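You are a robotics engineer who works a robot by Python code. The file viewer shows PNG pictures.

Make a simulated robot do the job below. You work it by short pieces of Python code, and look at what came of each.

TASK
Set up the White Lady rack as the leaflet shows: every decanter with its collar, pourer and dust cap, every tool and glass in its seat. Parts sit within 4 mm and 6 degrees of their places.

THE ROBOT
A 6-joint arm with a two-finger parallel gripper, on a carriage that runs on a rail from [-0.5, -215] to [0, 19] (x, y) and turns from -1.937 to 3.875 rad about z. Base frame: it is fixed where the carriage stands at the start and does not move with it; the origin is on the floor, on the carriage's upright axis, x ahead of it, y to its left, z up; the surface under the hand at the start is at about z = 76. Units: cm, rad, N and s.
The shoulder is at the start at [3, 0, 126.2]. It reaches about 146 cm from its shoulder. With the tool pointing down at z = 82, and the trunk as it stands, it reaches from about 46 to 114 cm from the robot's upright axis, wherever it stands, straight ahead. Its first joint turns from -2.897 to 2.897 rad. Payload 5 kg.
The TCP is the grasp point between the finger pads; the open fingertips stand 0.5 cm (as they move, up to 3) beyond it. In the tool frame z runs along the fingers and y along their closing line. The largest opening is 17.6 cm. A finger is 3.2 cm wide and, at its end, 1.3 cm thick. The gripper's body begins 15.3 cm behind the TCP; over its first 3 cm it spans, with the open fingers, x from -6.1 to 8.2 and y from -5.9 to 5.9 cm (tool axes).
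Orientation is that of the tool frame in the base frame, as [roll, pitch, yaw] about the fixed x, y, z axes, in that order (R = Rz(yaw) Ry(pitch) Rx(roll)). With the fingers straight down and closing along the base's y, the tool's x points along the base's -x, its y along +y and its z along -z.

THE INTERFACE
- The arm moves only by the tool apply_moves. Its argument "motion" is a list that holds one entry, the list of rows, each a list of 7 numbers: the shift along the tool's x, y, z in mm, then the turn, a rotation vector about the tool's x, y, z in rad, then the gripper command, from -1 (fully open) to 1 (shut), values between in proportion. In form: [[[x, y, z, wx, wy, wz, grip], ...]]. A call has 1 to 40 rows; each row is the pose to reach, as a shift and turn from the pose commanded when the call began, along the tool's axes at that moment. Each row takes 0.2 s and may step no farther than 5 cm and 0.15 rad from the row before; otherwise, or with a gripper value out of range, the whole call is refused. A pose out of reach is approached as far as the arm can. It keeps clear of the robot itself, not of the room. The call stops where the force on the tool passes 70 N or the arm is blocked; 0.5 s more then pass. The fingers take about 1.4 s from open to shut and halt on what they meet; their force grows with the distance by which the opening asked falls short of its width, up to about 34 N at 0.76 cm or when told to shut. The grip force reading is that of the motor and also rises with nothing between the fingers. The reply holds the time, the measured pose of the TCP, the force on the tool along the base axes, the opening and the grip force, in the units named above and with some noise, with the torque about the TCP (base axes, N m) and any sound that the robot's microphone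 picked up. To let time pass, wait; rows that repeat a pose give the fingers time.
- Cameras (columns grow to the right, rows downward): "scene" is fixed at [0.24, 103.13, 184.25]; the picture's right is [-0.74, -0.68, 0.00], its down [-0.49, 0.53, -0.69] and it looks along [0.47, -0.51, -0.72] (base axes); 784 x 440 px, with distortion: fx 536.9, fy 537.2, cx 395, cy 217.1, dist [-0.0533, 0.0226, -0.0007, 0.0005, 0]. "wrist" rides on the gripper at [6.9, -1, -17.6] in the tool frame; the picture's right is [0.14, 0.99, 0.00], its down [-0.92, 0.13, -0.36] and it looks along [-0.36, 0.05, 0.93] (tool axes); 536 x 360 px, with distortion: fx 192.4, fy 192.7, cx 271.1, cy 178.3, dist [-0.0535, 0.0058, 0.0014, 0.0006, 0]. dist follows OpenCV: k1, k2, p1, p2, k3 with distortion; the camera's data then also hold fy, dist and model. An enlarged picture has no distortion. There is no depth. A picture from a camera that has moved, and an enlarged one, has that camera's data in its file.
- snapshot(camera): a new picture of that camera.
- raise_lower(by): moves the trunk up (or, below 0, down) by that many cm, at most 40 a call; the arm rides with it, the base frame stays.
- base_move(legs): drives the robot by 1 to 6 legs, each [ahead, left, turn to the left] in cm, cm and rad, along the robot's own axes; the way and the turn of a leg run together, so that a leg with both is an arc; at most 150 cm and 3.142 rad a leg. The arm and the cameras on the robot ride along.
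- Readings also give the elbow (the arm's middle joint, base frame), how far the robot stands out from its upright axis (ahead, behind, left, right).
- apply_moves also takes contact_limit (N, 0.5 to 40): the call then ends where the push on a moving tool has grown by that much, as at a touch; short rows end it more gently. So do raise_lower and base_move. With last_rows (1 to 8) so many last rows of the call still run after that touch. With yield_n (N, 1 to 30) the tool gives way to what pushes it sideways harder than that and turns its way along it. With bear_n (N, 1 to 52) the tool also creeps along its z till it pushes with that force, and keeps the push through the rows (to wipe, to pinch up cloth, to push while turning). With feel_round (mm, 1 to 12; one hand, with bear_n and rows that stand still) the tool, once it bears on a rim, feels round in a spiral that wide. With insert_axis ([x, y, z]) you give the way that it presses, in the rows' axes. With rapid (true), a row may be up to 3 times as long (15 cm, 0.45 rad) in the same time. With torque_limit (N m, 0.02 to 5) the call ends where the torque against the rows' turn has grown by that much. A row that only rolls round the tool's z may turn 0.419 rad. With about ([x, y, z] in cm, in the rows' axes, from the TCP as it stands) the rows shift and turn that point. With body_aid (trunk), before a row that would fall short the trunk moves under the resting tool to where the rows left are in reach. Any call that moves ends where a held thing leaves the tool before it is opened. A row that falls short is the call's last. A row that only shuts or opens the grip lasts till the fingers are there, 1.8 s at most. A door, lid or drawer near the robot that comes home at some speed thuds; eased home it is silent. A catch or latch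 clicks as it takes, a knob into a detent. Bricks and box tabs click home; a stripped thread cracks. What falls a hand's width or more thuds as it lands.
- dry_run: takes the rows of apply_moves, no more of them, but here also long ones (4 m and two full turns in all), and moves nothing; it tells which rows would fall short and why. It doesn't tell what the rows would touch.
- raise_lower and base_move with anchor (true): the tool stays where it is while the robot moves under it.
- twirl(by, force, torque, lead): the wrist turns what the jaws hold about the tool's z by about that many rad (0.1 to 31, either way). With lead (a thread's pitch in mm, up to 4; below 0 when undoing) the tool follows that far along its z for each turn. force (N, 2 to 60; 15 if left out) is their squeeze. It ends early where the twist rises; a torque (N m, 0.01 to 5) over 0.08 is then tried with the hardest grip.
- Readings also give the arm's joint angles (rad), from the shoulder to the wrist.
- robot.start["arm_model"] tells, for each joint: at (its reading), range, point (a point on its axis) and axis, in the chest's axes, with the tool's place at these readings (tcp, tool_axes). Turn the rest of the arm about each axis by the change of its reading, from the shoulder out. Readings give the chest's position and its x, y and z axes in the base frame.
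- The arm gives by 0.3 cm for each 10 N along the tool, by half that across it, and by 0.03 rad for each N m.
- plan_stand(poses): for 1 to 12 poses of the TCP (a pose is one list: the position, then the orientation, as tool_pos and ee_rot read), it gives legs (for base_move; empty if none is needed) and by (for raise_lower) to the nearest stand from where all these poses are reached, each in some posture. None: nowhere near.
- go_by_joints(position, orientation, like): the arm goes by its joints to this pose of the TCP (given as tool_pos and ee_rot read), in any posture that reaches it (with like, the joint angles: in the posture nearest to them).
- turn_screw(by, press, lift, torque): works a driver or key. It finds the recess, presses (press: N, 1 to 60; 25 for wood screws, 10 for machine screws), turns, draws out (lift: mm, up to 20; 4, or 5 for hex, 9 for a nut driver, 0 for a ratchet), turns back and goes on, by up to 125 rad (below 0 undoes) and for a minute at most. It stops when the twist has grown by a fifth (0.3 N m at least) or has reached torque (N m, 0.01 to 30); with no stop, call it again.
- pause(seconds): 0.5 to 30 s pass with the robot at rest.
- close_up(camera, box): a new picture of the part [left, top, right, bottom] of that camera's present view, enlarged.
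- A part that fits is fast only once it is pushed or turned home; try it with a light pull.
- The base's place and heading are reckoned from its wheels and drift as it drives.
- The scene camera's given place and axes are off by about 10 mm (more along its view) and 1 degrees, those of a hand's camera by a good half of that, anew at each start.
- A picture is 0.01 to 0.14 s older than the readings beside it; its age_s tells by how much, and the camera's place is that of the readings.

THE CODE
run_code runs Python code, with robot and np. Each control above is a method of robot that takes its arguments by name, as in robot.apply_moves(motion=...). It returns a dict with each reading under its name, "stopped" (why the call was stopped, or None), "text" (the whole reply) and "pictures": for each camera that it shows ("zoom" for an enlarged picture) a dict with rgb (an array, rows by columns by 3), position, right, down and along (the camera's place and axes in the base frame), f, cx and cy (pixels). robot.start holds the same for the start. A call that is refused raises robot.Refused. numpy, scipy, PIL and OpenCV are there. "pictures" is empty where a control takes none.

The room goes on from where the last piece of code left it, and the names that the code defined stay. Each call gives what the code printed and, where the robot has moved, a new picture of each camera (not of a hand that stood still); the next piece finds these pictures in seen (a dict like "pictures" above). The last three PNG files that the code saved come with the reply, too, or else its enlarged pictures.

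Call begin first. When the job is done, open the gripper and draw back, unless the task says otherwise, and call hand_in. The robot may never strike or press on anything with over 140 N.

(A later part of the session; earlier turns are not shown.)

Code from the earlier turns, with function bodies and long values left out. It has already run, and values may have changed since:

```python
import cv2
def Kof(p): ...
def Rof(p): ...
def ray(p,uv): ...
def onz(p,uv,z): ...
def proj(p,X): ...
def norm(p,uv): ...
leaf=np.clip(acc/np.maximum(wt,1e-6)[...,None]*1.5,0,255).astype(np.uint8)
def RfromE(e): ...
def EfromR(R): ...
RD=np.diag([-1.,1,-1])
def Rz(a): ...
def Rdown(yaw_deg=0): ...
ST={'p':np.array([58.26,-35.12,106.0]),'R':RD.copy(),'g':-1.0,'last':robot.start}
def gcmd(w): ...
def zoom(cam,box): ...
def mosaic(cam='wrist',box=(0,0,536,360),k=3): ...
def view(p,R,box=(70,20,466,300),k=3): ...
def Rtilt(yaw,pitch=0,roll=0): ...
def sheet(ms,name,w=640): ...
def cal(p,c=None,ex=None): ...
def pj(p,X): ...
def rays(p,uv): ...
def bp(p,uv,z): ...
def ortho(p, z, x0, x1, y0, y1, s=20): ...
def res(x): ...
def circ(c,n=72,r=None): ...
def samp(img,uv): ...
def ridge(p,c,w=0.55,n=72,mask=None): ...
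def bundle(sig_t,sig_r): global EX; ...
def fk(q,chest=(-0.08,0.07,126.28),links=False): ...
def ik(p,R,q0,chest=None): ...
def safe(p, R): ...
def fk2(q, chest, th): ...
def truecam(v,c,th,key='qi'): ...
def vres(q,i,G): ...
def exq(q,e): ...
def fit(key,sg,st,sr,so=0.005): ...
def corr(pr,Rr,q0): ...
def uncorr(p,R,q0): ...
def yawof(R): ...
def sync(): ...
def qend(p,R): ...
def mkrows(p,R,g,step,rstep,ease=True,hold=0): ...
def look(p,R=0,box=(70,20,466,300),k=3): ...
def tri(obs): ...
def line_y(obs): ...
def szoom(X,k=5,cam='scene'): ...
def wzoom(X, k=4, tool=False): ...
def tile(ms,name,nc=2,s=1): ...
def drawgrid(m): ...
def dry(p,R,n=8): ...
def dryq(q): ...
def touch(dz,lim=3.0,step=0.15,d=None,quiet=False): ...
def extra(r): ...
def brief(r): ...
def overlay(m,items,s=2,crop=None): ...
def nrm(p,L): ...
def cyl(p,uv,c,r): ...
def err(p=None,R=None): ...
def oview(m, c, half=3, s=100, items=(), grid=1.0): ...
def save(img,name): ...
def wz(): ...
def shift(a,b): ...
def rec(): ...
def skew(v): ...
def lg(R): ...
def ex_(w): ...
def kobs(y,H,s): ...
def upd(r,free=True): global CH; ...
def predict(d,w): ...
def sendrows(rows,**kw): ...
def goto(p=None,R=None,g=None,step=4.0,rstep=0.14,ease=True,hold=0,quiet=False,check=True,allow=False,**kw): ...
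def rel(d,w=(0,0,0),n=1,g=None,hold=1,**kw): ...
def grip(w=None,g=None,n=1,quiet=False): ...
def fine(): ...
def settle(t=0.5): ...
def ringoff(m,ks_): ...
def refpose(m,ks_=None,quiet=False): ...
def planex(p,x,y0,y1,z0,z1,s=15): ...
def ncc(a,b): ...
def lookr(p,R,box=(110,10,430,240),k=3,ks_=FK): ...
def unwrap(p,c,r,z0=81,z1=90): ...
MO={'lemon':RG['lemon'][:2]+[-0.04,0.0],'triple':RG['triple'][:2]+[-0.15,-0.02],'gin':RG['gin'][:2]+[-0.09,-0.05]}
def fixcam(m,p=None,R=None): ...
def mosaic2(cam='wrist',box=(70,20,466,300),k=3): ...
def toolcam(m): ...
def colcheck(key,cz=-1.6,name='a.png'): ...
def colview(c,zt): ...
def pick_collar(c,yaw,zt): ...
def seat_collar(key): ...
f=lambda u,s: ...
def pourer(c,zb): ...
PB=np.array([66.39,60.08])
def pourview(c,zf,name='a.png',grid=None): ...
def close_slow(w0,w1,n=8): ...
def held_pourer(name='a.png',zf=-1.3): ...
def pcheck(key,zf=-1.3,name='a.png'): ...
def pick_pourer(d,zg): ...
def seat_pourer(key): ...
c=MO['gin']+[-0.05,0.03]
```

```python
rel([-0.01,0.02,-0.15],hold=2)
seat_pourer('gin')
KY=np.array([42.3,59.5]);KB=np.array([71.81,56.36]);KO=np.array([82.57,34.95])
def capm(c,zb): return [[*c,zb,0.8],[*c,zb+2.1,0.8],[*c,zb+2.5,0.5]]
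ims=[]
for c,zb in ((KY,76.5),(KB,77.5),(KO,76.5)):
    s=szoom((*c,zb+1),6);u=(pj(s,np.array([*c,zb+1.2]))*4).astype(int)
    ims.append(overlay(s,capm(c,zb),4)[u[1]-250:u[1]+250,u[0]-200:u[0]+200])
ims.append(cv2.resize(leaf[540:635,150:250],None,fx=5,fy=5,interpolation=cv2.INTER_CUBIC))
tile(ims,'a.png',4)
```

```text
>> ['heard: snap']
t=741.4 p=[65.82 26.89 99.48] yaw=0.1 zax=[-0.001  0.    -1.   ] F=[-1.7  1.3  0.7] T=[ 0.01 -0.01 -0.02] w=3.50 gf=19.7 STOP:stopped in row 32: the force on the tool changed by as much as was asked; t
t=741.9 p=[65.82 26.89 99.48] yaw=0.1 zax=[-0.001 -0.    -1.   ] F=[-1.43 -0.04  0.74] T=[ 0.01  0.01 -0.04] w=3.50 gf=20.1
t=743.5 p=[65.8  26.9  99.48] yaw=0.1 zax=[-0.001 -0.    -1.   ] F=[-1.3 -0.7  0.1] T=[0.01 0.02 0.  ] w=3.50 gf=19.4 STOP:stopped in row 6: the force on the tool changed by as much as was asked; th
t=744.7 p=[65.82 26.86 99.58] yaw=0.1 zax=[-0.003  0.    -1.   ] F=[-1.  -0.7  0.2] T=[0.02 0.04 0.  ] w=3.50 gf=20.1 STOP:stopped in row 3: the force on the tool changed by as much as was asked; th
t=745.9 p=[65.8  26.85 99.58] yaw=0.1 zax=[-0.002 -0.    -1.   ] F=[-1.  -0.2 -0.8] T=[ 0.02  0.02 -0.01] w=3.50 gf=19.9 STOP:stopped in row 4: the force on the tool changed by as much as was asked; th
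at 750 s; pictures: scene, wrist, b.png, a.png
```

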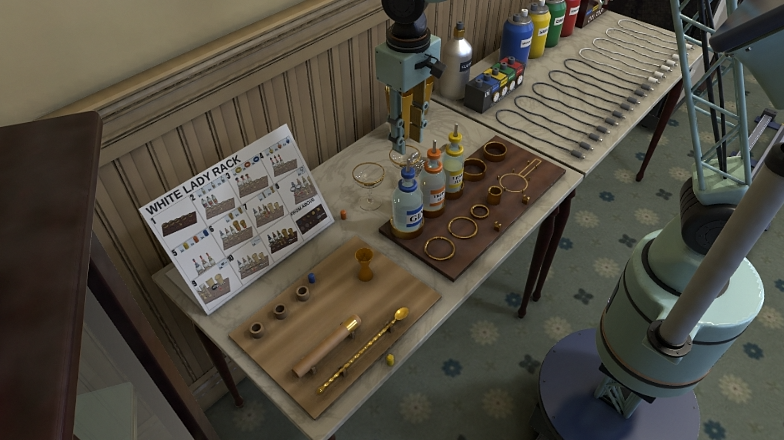

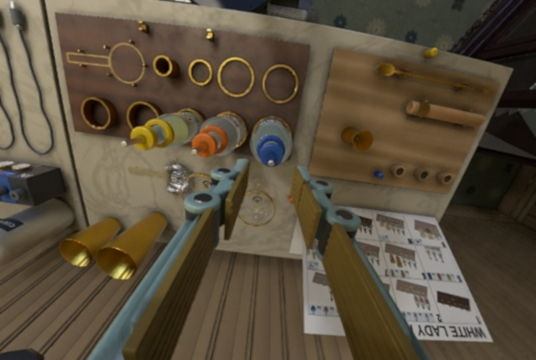

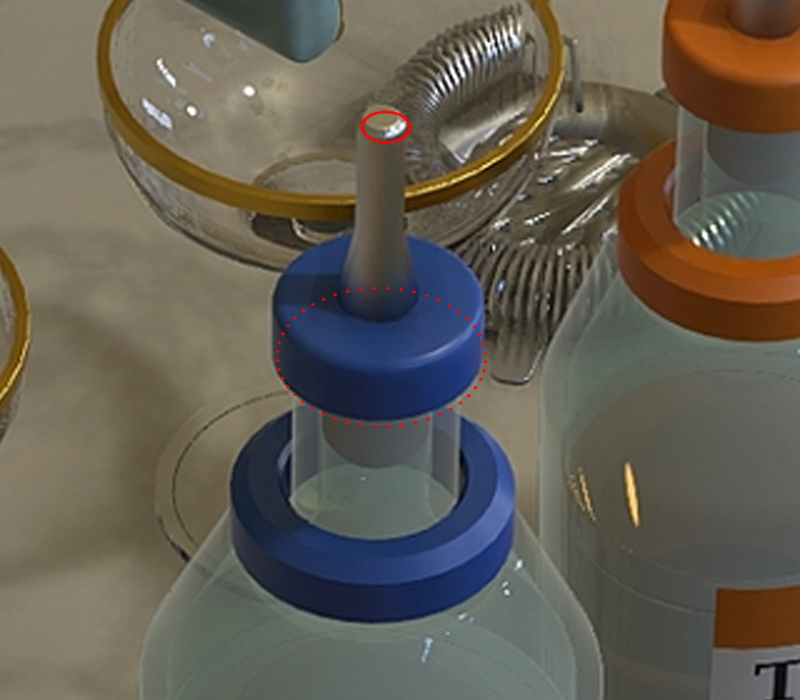

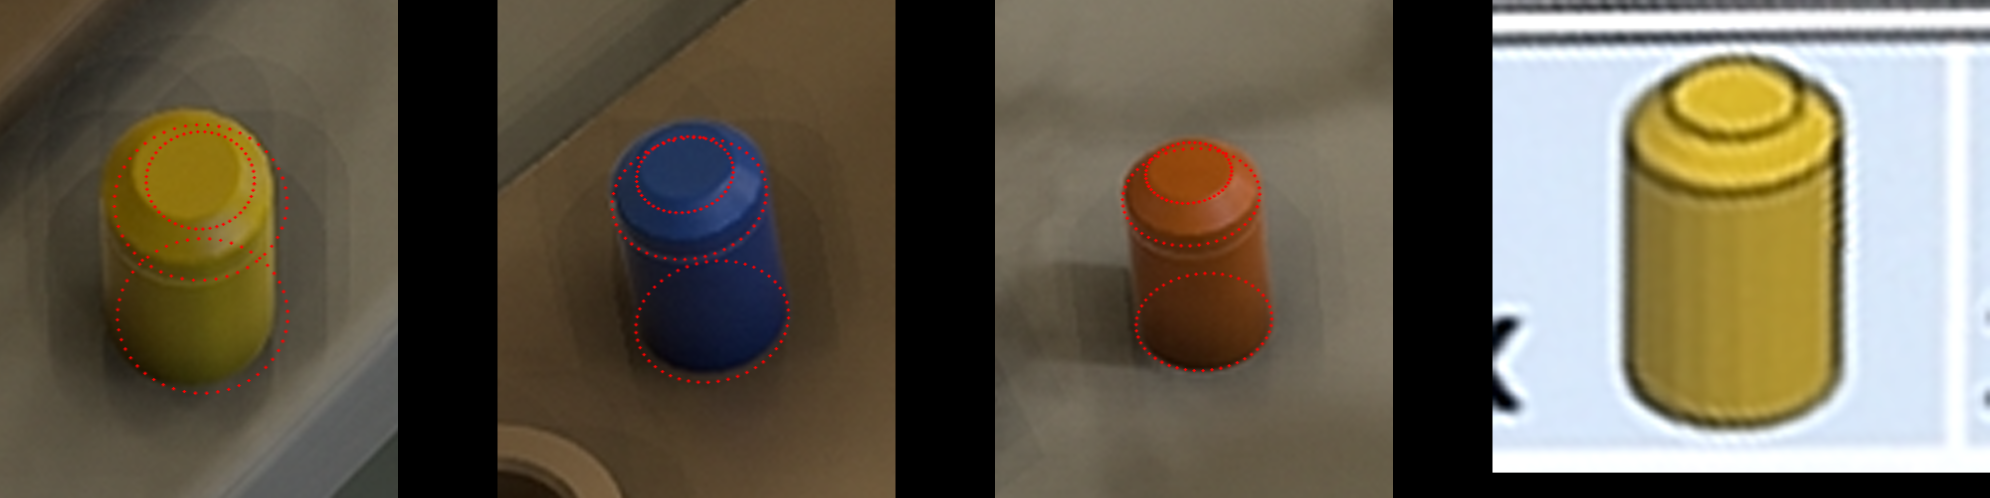

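```python
def capview(c,zt,name='a.png'):
    m=wzoom((*c,zt-1),6);t=toolcam(m);A=RD@ST['R'].T;X=A@(np.array([*c,zt])-ST['p']);print('pred in tool',X)
    z=X[2]
    save(oview(t,(0,0,z),2.0,150,[[0,0,z,0.5],[0,0,z-0.35,0.8],[0,0,z-2.55,0.8]]),name)
KY=np.array([42.4,59.55])
goto((66,42,109),0,g=gcmd(3.0),quiet=True);goto((56,56,98),0,quiet=True)
goto((*KY,90),0,quiet=True);goto((*KY,83),0,step=2,quiet=True);fine();settle()
capview(KY,79.15)
```

```text
fine e [-0.052  0.05  -0.021] w [-0.937 -1.079 -0.168] sd [0.035 0.035 0.041]
pred in tool [-0.045  0.045 -3.871]
at 758 s; pictures: scene, wrist, a.png
```

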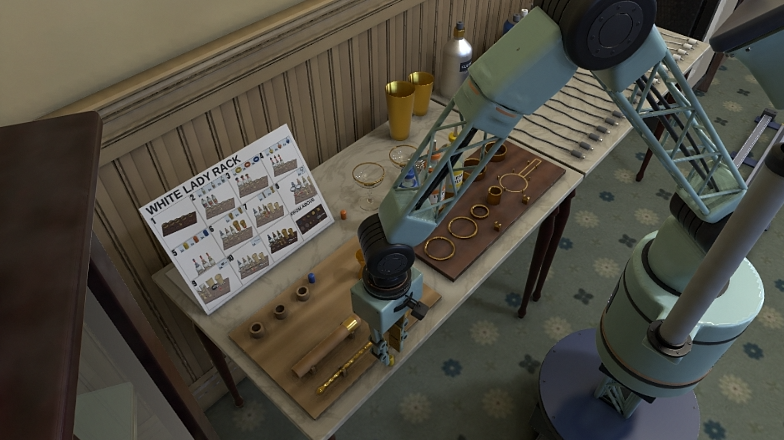

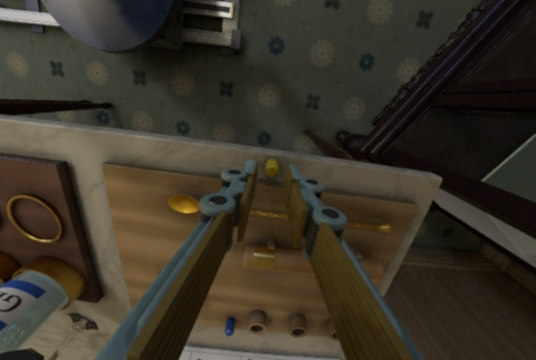

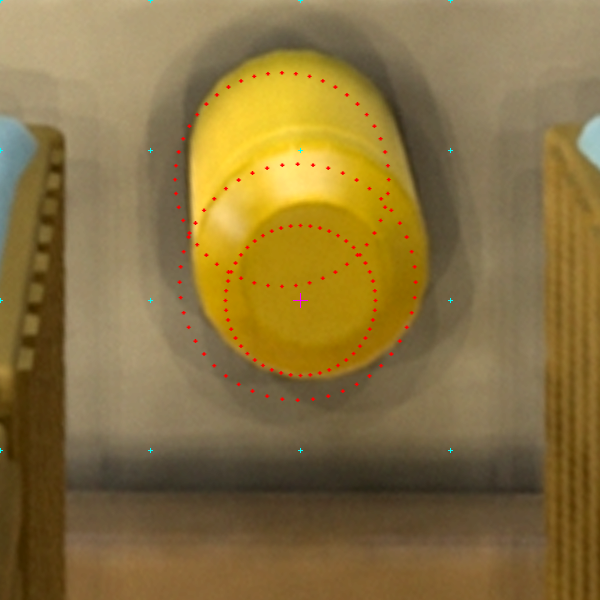

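```python
def held_cap(zt=-0.55):
    m=wzoom((0,0,2),6,tool=True);t=toolcam(m)
    return oview(t,(0,0,zt),2.0,150,[[0,0,zt,0.5],[0,0,zt-0.35,0.8],[0,0,zt-2.55,0.8]])
def pick_cap(d,zt):
    rel([*d,0]);c=ST['tp'][:2].copy()
    goto((*c,zt+0.7),step=0.8,quiet=True);settle()
    r=touch(1.3,lim=2.5,step=0.1);assert r['stopped'];z0=ST['p'][2]
    goto((*c,z0+0.3),hold=1,quiet=True);settle();i0=held_cap()
    grip(2.2,quiet=True);r=close_slow(1.85,1.05,3);assert 1.4<r['grip_width']<1.8
    goto((*c,z0+5),step=1,quiet=True);settle()
    tile([i0,held_cap()],'b.png');return c
def kcheck(key,zt=-0.55,name='a.png'):
    m2=wzoom((0,0,4),6,tool=True);t=toolcam(m2);s=szoom((*MO[key],101.5),6)
    zn=98.2-ST['p'][2];cn=MO[key]-ST['p'][:2];print('pourer pred',cn,zn)
    i2=oview(t,(0,0,zt),2,150,[[0,0,zt,0.5],[0,0,zt-0.35,0.8],[0,0,zt-2.55,0.8]])
    i3=oview(t,(0,0,zn),2,150,[[0,0,zn,1.72],[0,0,zn,0.68],[0,0,zn+3.7,0.39]])
    zc=ST['p'][2]+zt;u=(pj(s,np.array([*MO[key],101.5]))*4).astype(int)
    i4=overlay(s,[[*MO[key],98.2,1.72],[*MO[key],101.9,0.39],([*MO[key],zc-2.55,0.8],(0,255,0))],4)[u[1]-300:u[1]+300,u[0]-300:u[0]+300]
    tile([i2,i3,i4],name,3)
c=pick_cap((-0.19,0.13),79.4)
goto((*c,90),0,quiet=True);goto((56,56,98),0,quiet=True);goto((66,42,110),0,quiet=True)
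c=MO['lemon']+[0.05,0.05]
goto((*c,110),0,quiet=True);goto((*c,105.6),0,step=1.5,quiet=True);fine();settle()
kcheck('lemon')
```

```text
t=762.7 p=[42.25 59.76 79.46] yaw=-0.0 zax=[-0.001  0.001 -1.   ] F=[0.  1.3 0.1] T=[-0.01  0.   -0.01] w=3.00 gf=0.0 STOP:stopped in row 8: the force on the tool changed by as much as was asked; th
t=765.9 p=[42.19 59.69 79.71] yaw=0.0 zax=[-0.001  0.001 -1.   ] F=[-0.47  0.09 -0.19] T=[ 0.   -0.03  0.  ] w=1.50 gf=16.0
fine e [ 0.075 -0.028 -0.04 ] w [ 1.061  3.544 -2.06 ] sd [0.037 0.036 0.042]
pourer pred [ 0.025 -0.074] -7.440254798866533
at 780 s; pictures: scene, wrist, b.png, a.png
```

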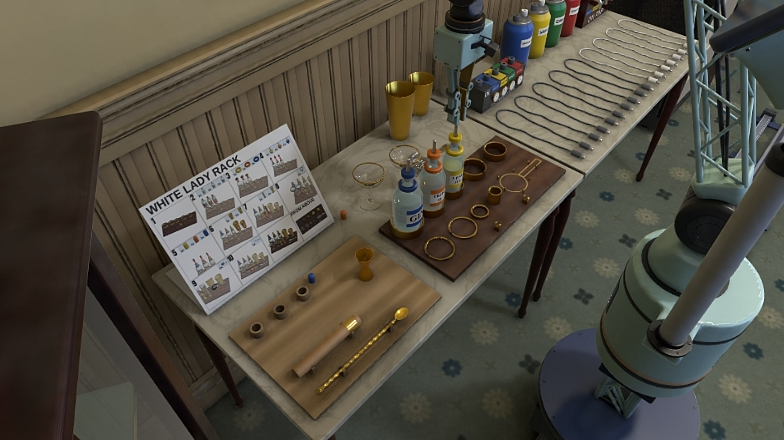

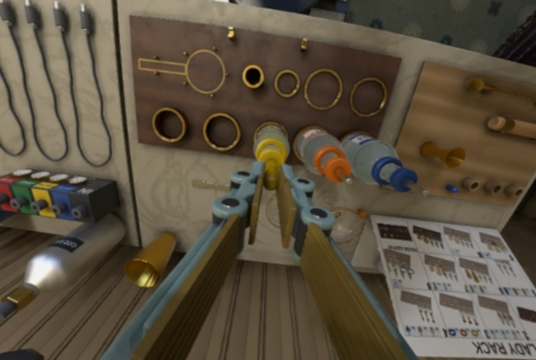

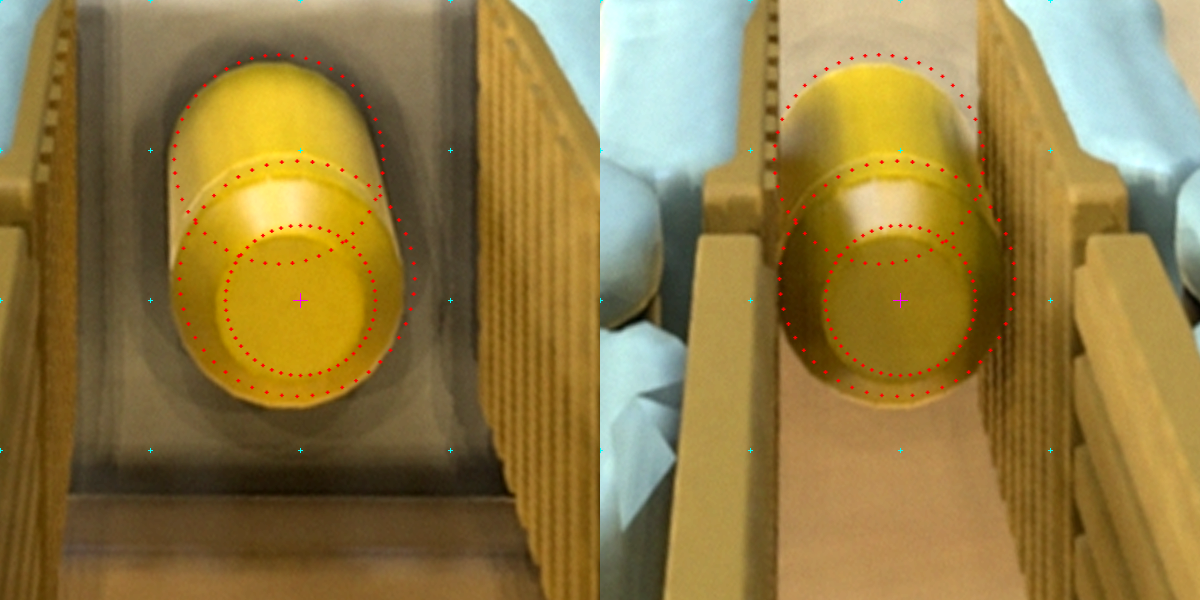

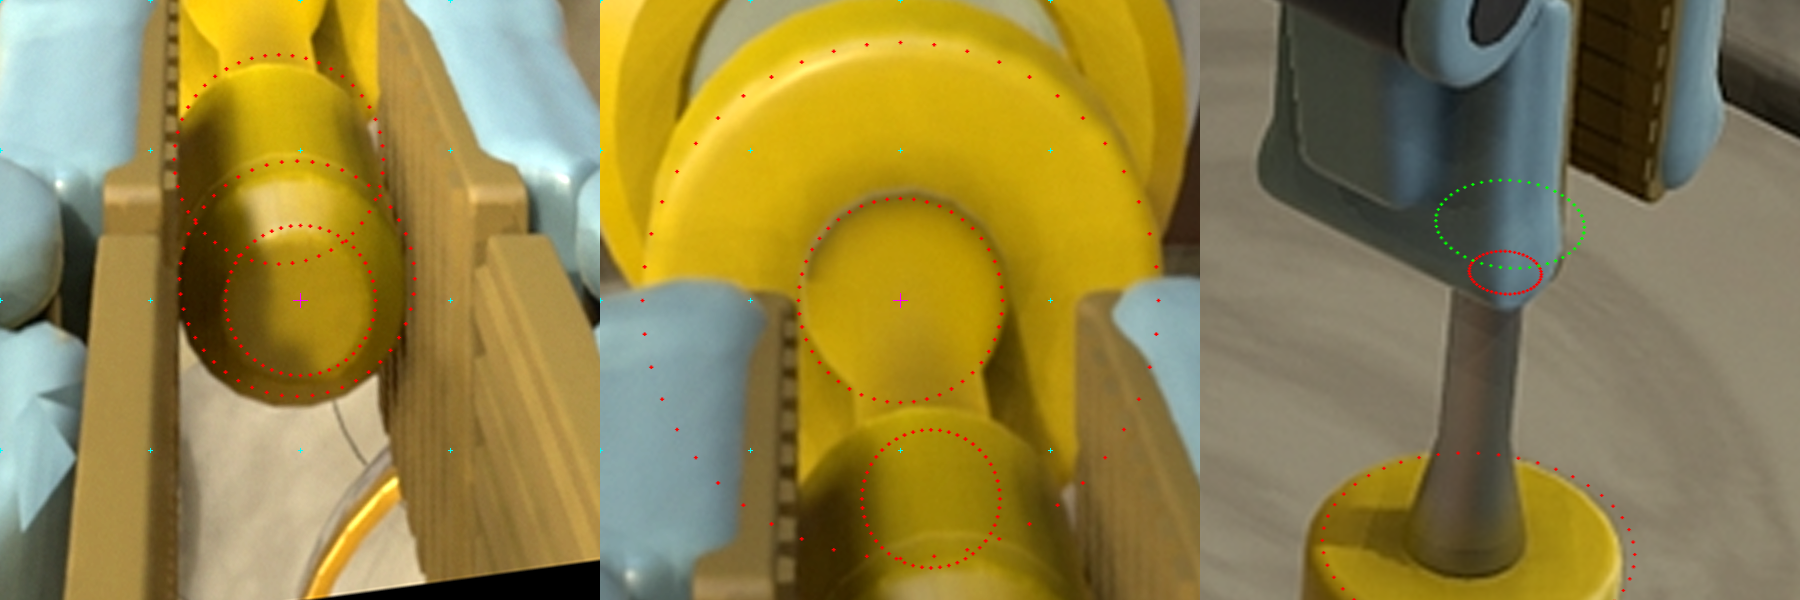

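```python
rel([-0.115,0.06,-0.4],hold=2);settle()
kcheck('lemon')
```

```text
pourer pred [ 0.161 -0.081] -6.981910049428947
at 781 s; pictures: scene, wrist, a.png
```

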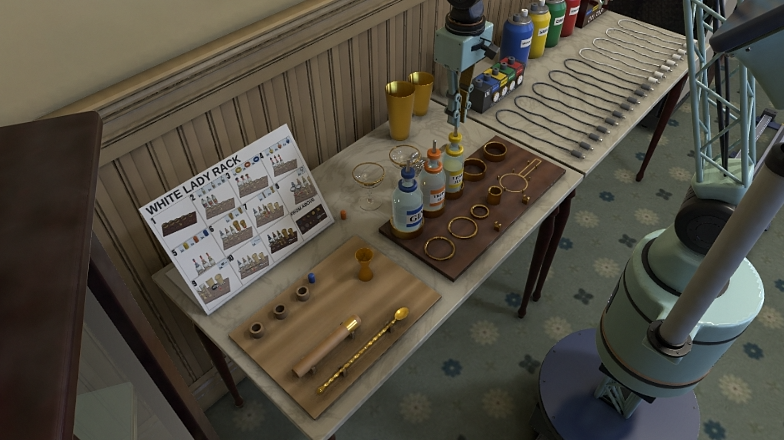

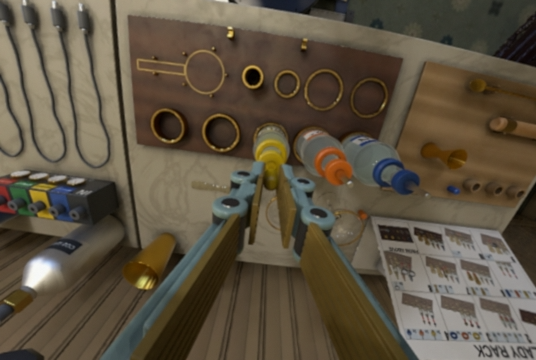

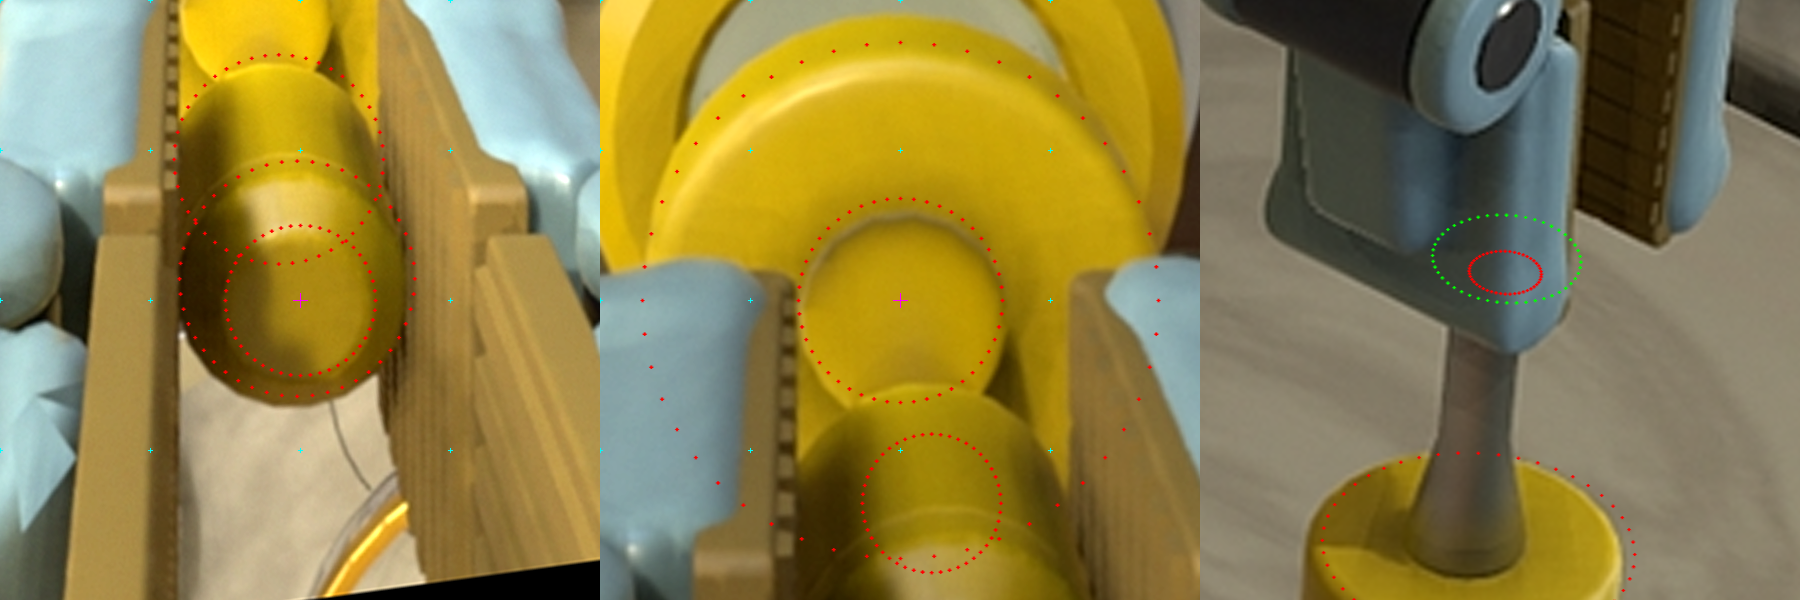

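```python
rel([0.02,0.05,0],hold=1)
r=touch(2.8,lim=2.5,step=0.08);print(brief(settle()))
kcheck('lemon')
```

```text
t=787.3 p=[ 65.8    7.86 103.31] yaw=0.1 zax=[ 0.003 -0.001 -1.   ] F=[-0.3 -1.3  1.1] T=[ 0.   -0.01  0.01] w=1.50 gf=15.8 STOP:stopped in row 28: the force on the tool changed by as much as was asked; t
t=787.8 p=[ 65.8    7.86 103.31] yaw=0.1 zax=[ 0.003 -0.001 -1.   ] F=[-0.35 -0.07  0.79] T=[-0.04  0.   -0.02] w=1.50 gf=15.8
pourer pred [ 0.089 -0.156] -5.107354517742095
at 788 s; pictures: scene, wrist, a.png
```

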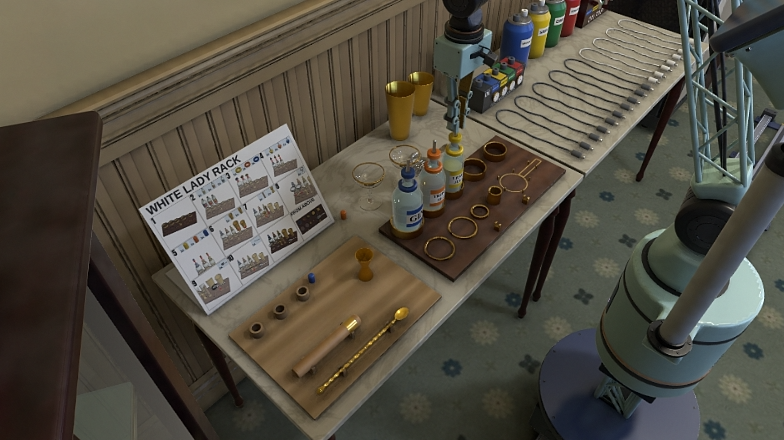

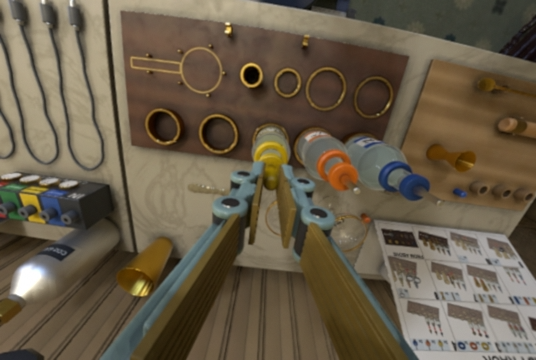

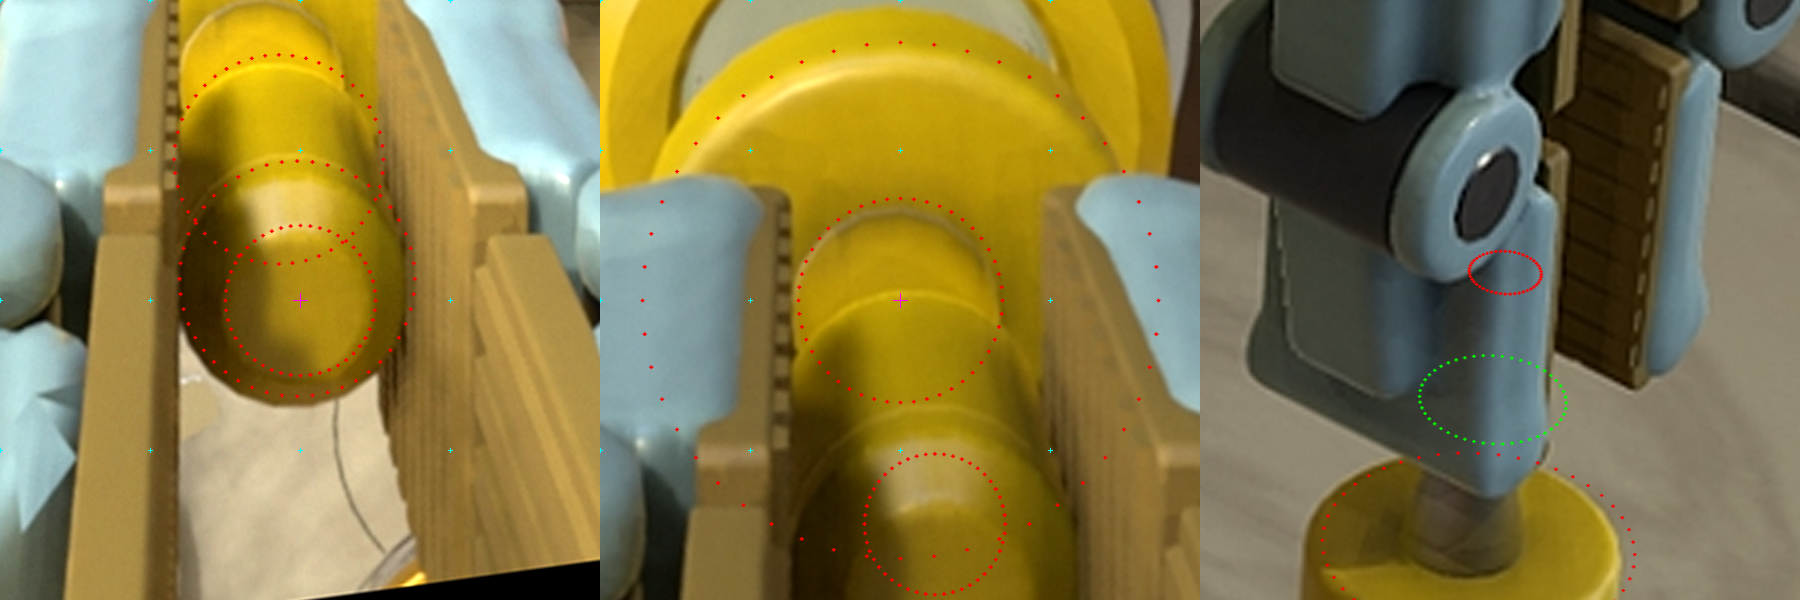

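```python
r=touch(0.8,lim=8,step=0.05);print(brief(settle()))
save(held_cap(),'b.png')
```

```text
t=789.8 p=[ 65.79   7.87 103.31] yaw=0.1 zax=[ 0.003 -0.001 -1.   ] F=[-0.6 -0.5  0.4] T=[-0.05  0.    0.01] w=1.50 gf=15.7 STOP:stopped in row 8: the force on the tool changed by as much as was asked; th
t=790.3 p=[ 65.8    7.87 103.31] yaw=0.1 zax=[ 0.003 -0.001 -1.   ] F=[-0.39 -0.21  1.23] T=[-0.04  0.02 -0.01] w=1.50 gf=15.9
at 790 s; pictures: scene, wrist, b.png
```

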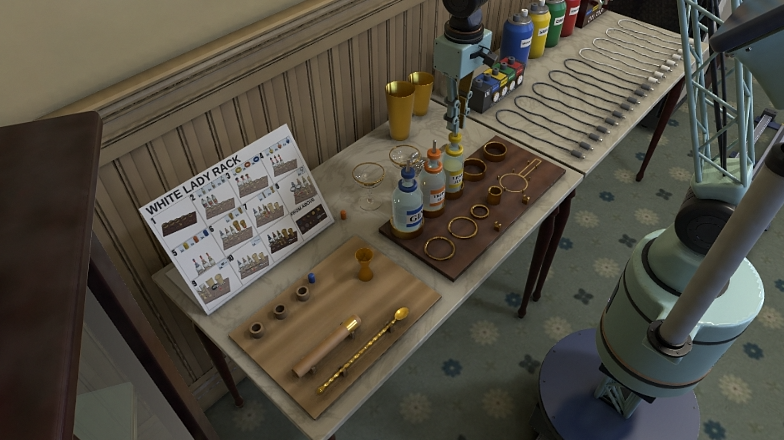

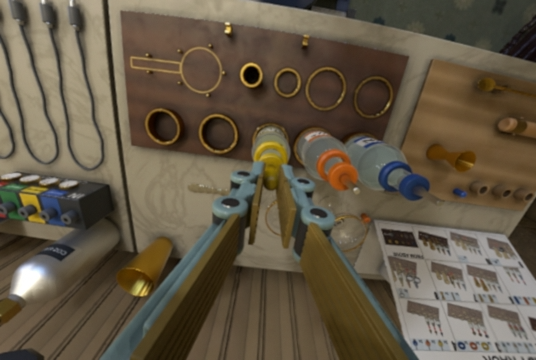

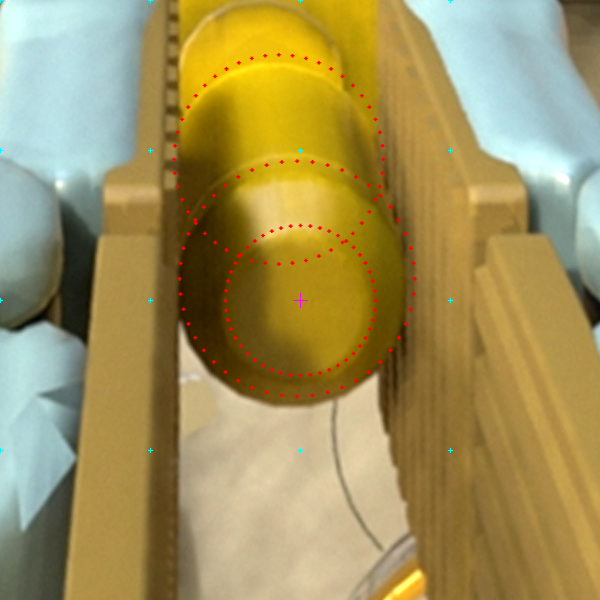

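```python
grip(2.1,quiet=True);grip(3.0,quiet=True)
goto((*MO['lemon'],110),0,step=1.5,quiet=True)
s=szoom((*MO['lemon'],99),6);c=MO['lemon']+[0.1,0.05]
i1=overlay(s,[[*c,98.2,1.72],[*c,100.2,0.8],[*c,102.75,0.5]],3)[300:1000,900:1450]
i2=cv2.resize(leaf[1000:1110,1065:1265],None,fx=6,fy=6,interpolation=cv2.INTER_CUBIC)
save(np.hstack([i1[:660],i2]),'a.png')
```

```text
>> ['heard: snap']
at 794 s; pictures: scene, wrist, a.png
```

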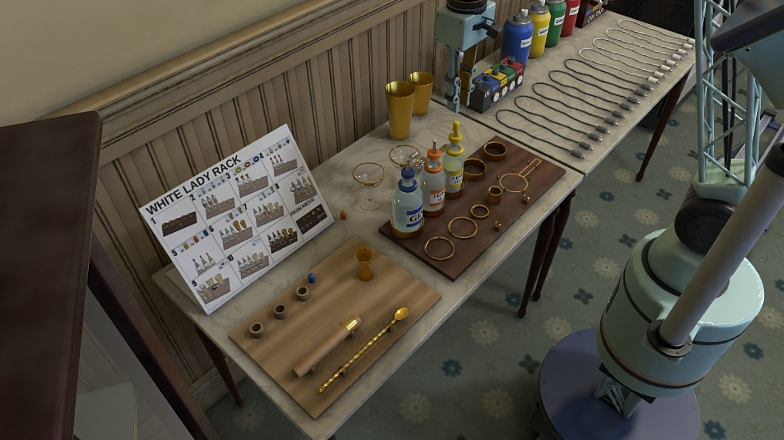

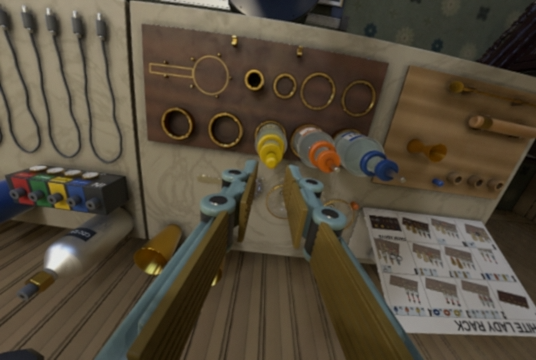

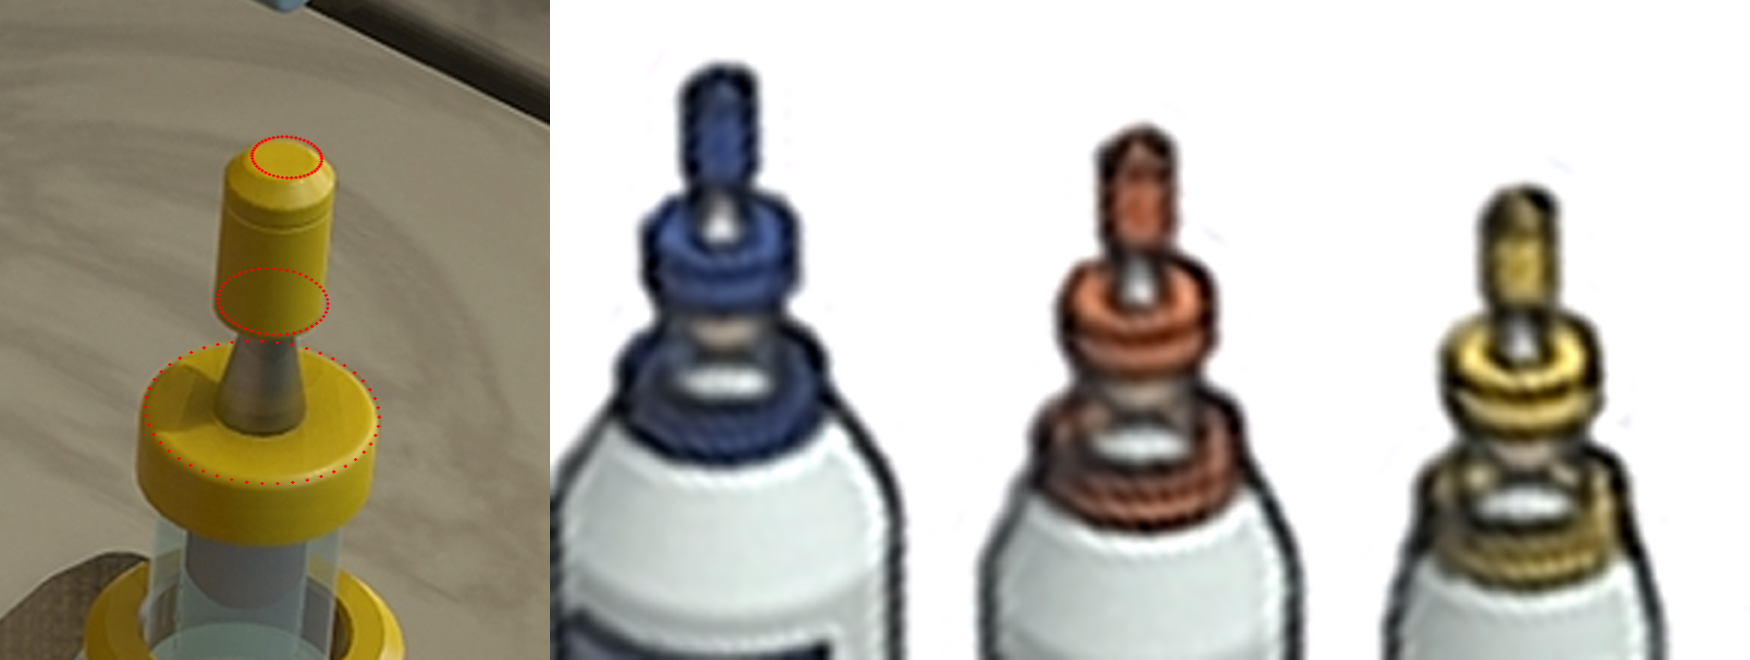

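```python
goto((76,28,110),0,quiet=True);goto((80,35,104),-90,quiet=True)
goto((*KO,94),-90,quiet=True);r=goto((*KO,83),-90,step=1.5,contact_limit=3,quiet=True);fine();settle()
capview(KO,79.05)
```

```text
fine e [-0.055 -0.011 -0.009] w [-0.173 -0.354 -1.897] sd [0.038 0.038 0.046]
pred in tool [ 0.011 -0.054 -3.959]
at 808 s; pictures: scene, wrist, a.png
```

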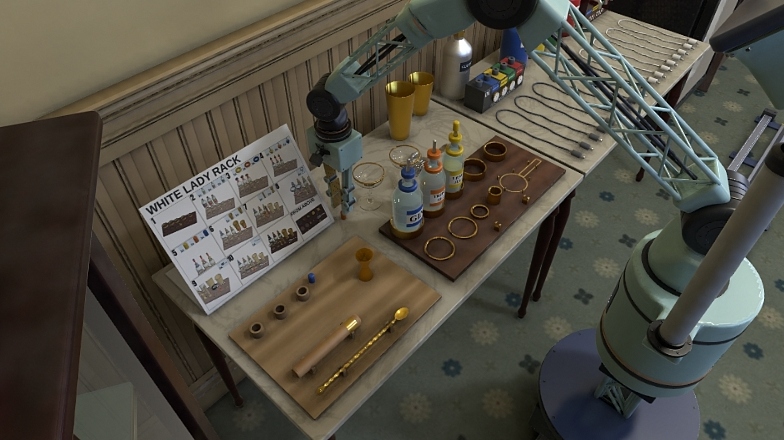

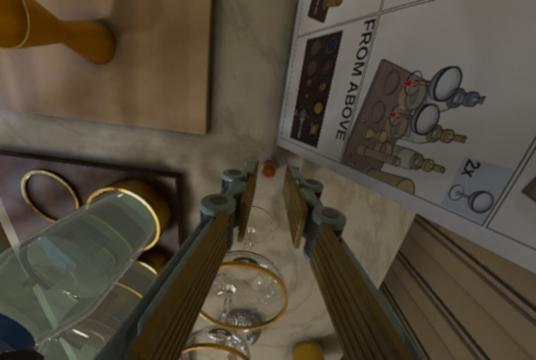

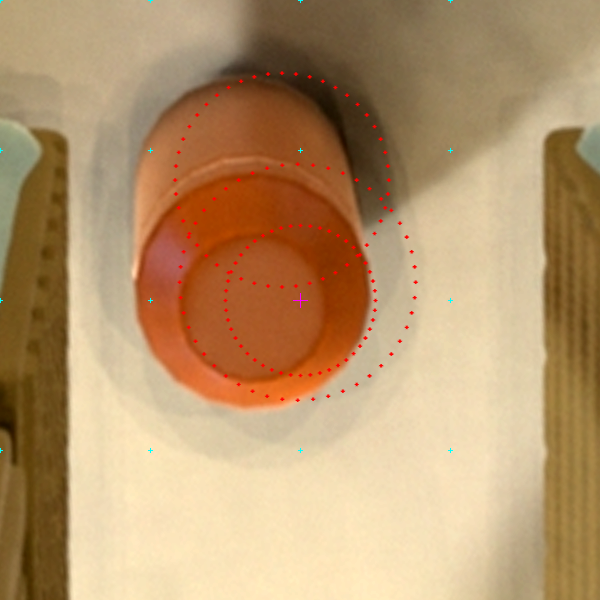

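```python
c=pick_cap((-0.265,-0.03),79.3)
goto((*c,96),-90,quiet=True);goto((79,33,110),-90,quiet=True)
c=MO['triple']+[-0.1,0.08]
goto((*c,110),0,quiet=True);goto((*c,105.4),0,step=1.5,quiet=True);fine();settle()
kcheck('triple')
```

```text
t=812.5 p=[82.27 34.86 79.56] yaw=-90.3 zax=[-0.001  0.    -1.   ] F=[-0.2  0.7 -0.8] T=[0.01 0.   0.01] w=2.96 gf=0.1 STOP:stopped in row 7: the force on the tool changed by as much as was asked; th
t=815.6 p=[82.34 34.95 79.83] yaw=-90.0 zax=[-0.  0. -1.] F=[-0.19  0.27 -0.12] T=[-0.02 -0.01 -0.02] w=1.60 gf=19.5
fine e [-0.056  0.003  0.04 ] w [-1.886  2.512 -1.588] sd [0.034 0.034 0.041]
pourer pred [ 0.043 -0.077] -7.159832668403851
at 828 s; pictures: scene, wrist, b.png, a.png
```

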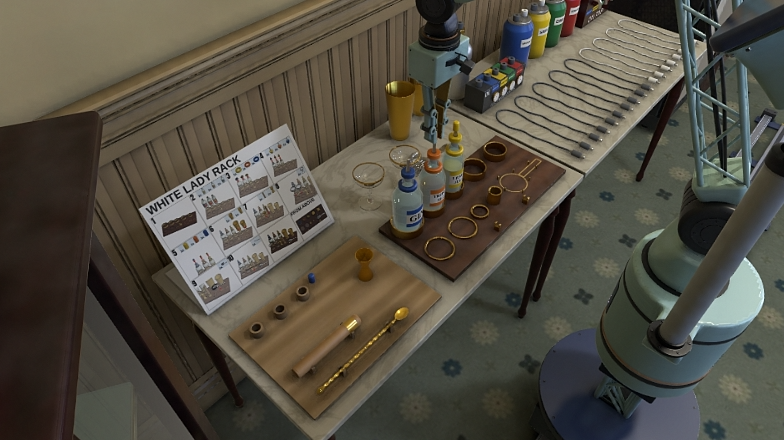

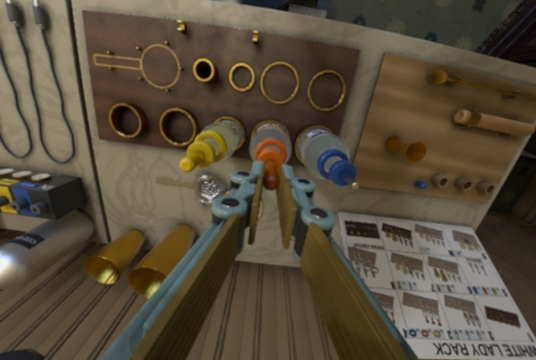

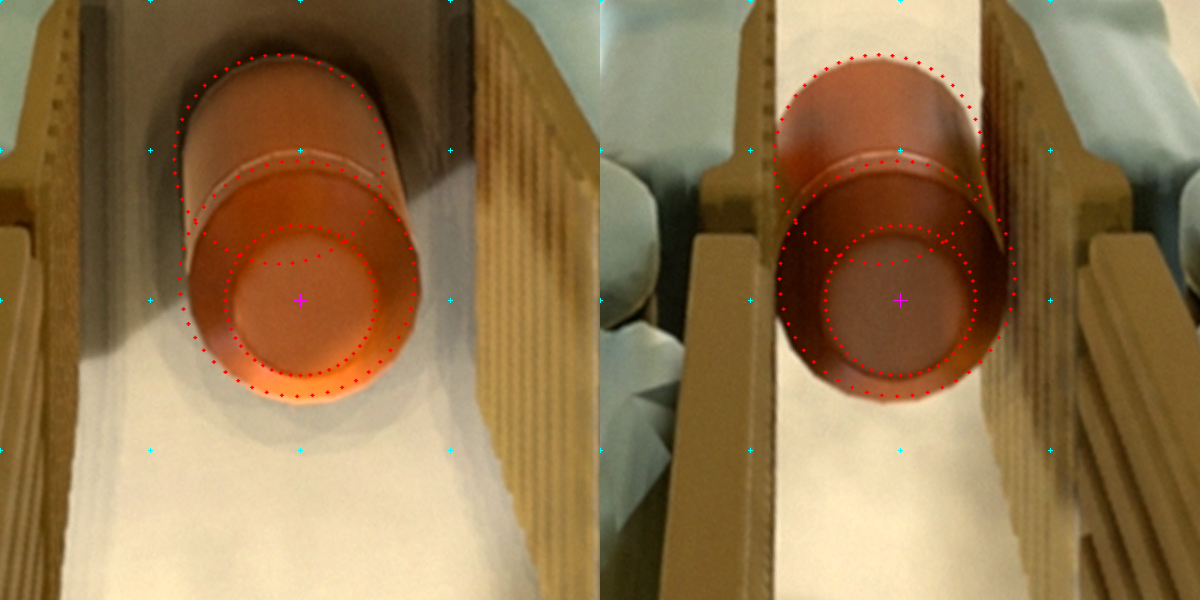

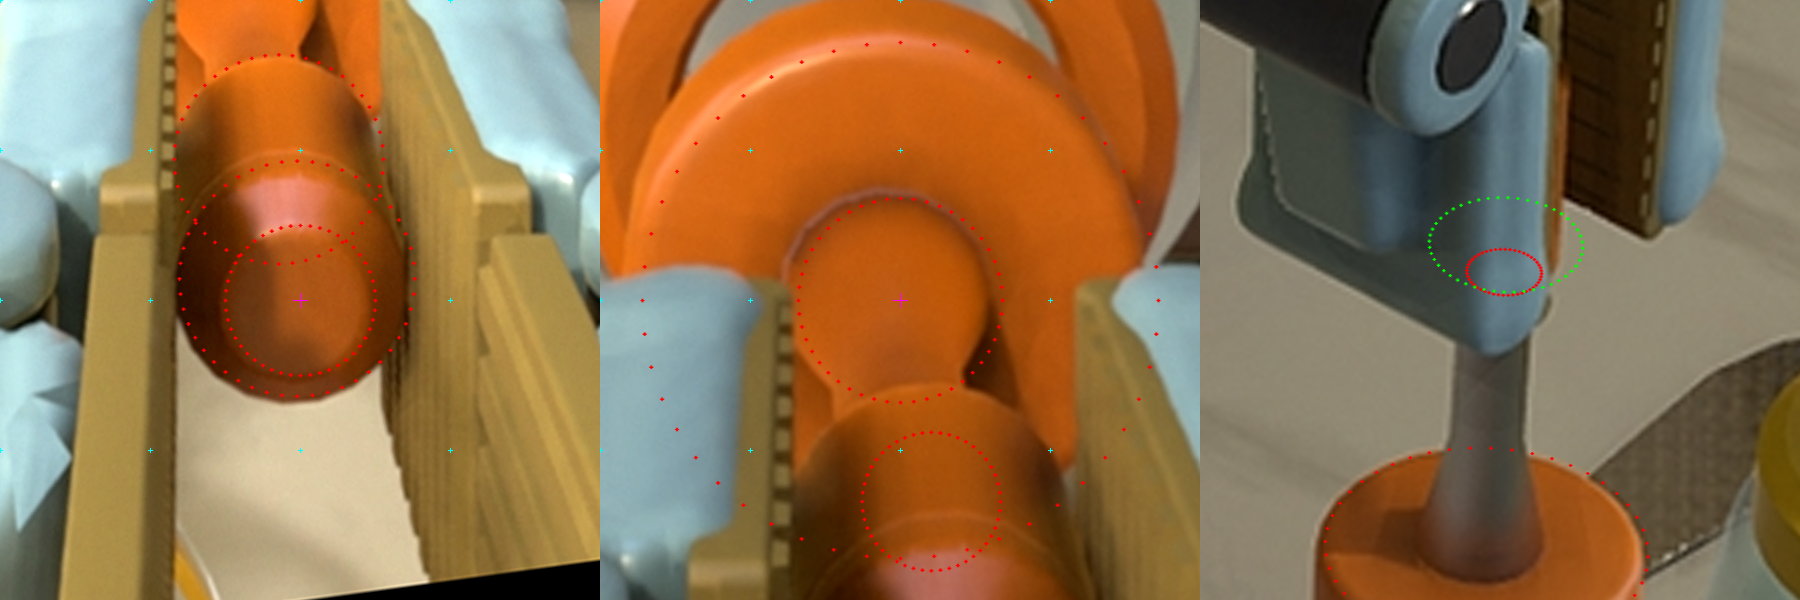

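```python
def seat_cap(key):
    r=touch(2.8,lim=2.5,step=0.08);print(brief(settle()))
    if ST['p'][2]<103.7:
        r=touch(0.8,lim=7,step=0.05);settle()
        grip(2.1,quiet=True);grip(3.0,quiet=True)
        goto((*MO[key],110),0,step=1.5,quiet=True)
    s=szoom((*MO[key],99),6);c=MO[key]+[0.05,0.05]
    save(overlay(s,[[*c,98.2,1.72],[*c,100.2,0.8],[*c,102.75,0.5]],3)[300:1000,800:1550],'b.png')
rel([-0.095,-0.055,-0.15],hold=2);settle();kcheck('triple')
seat_cap('triple')
```

```text
pourer pred [ 0.206 -0.064] -6.939820519583876
t=835.4 p=[ 65.64  16.9  103.34] yaw=0.0 zax=[ 0.003  0.002 -1.   ] F=[ 0.6 -0.6  0.7] T=[-0.02  0.   -0.02] w=1.60 gf=19.3 STOP:stopped in row 28: the force on the tool changed by as much as was asked; t
t=835.9 p=[ 65.64  16.9  103.34] yaw=0.1 zax=[ 0.003  0.002 -1.   ] F=[0.24 0.14 0.57] T=[-0.03 -0.03 -0.05] w=1.60 gf=19.3
   >> ['heard: snap']
t=837.8 p=[ 65.67  16.91 103.39] yaw=0.1 zax=[ 0. -0. -1.] F=[1.9 0.6 4. ] T=[-0.01 -0.05 -0.01] w=1.60 gf=19.2 STOP:stopped in row 7: the force on the tool changed by as much as was asked; th
at 841 s; pictures: scene, wrist, a.png, b.png
```

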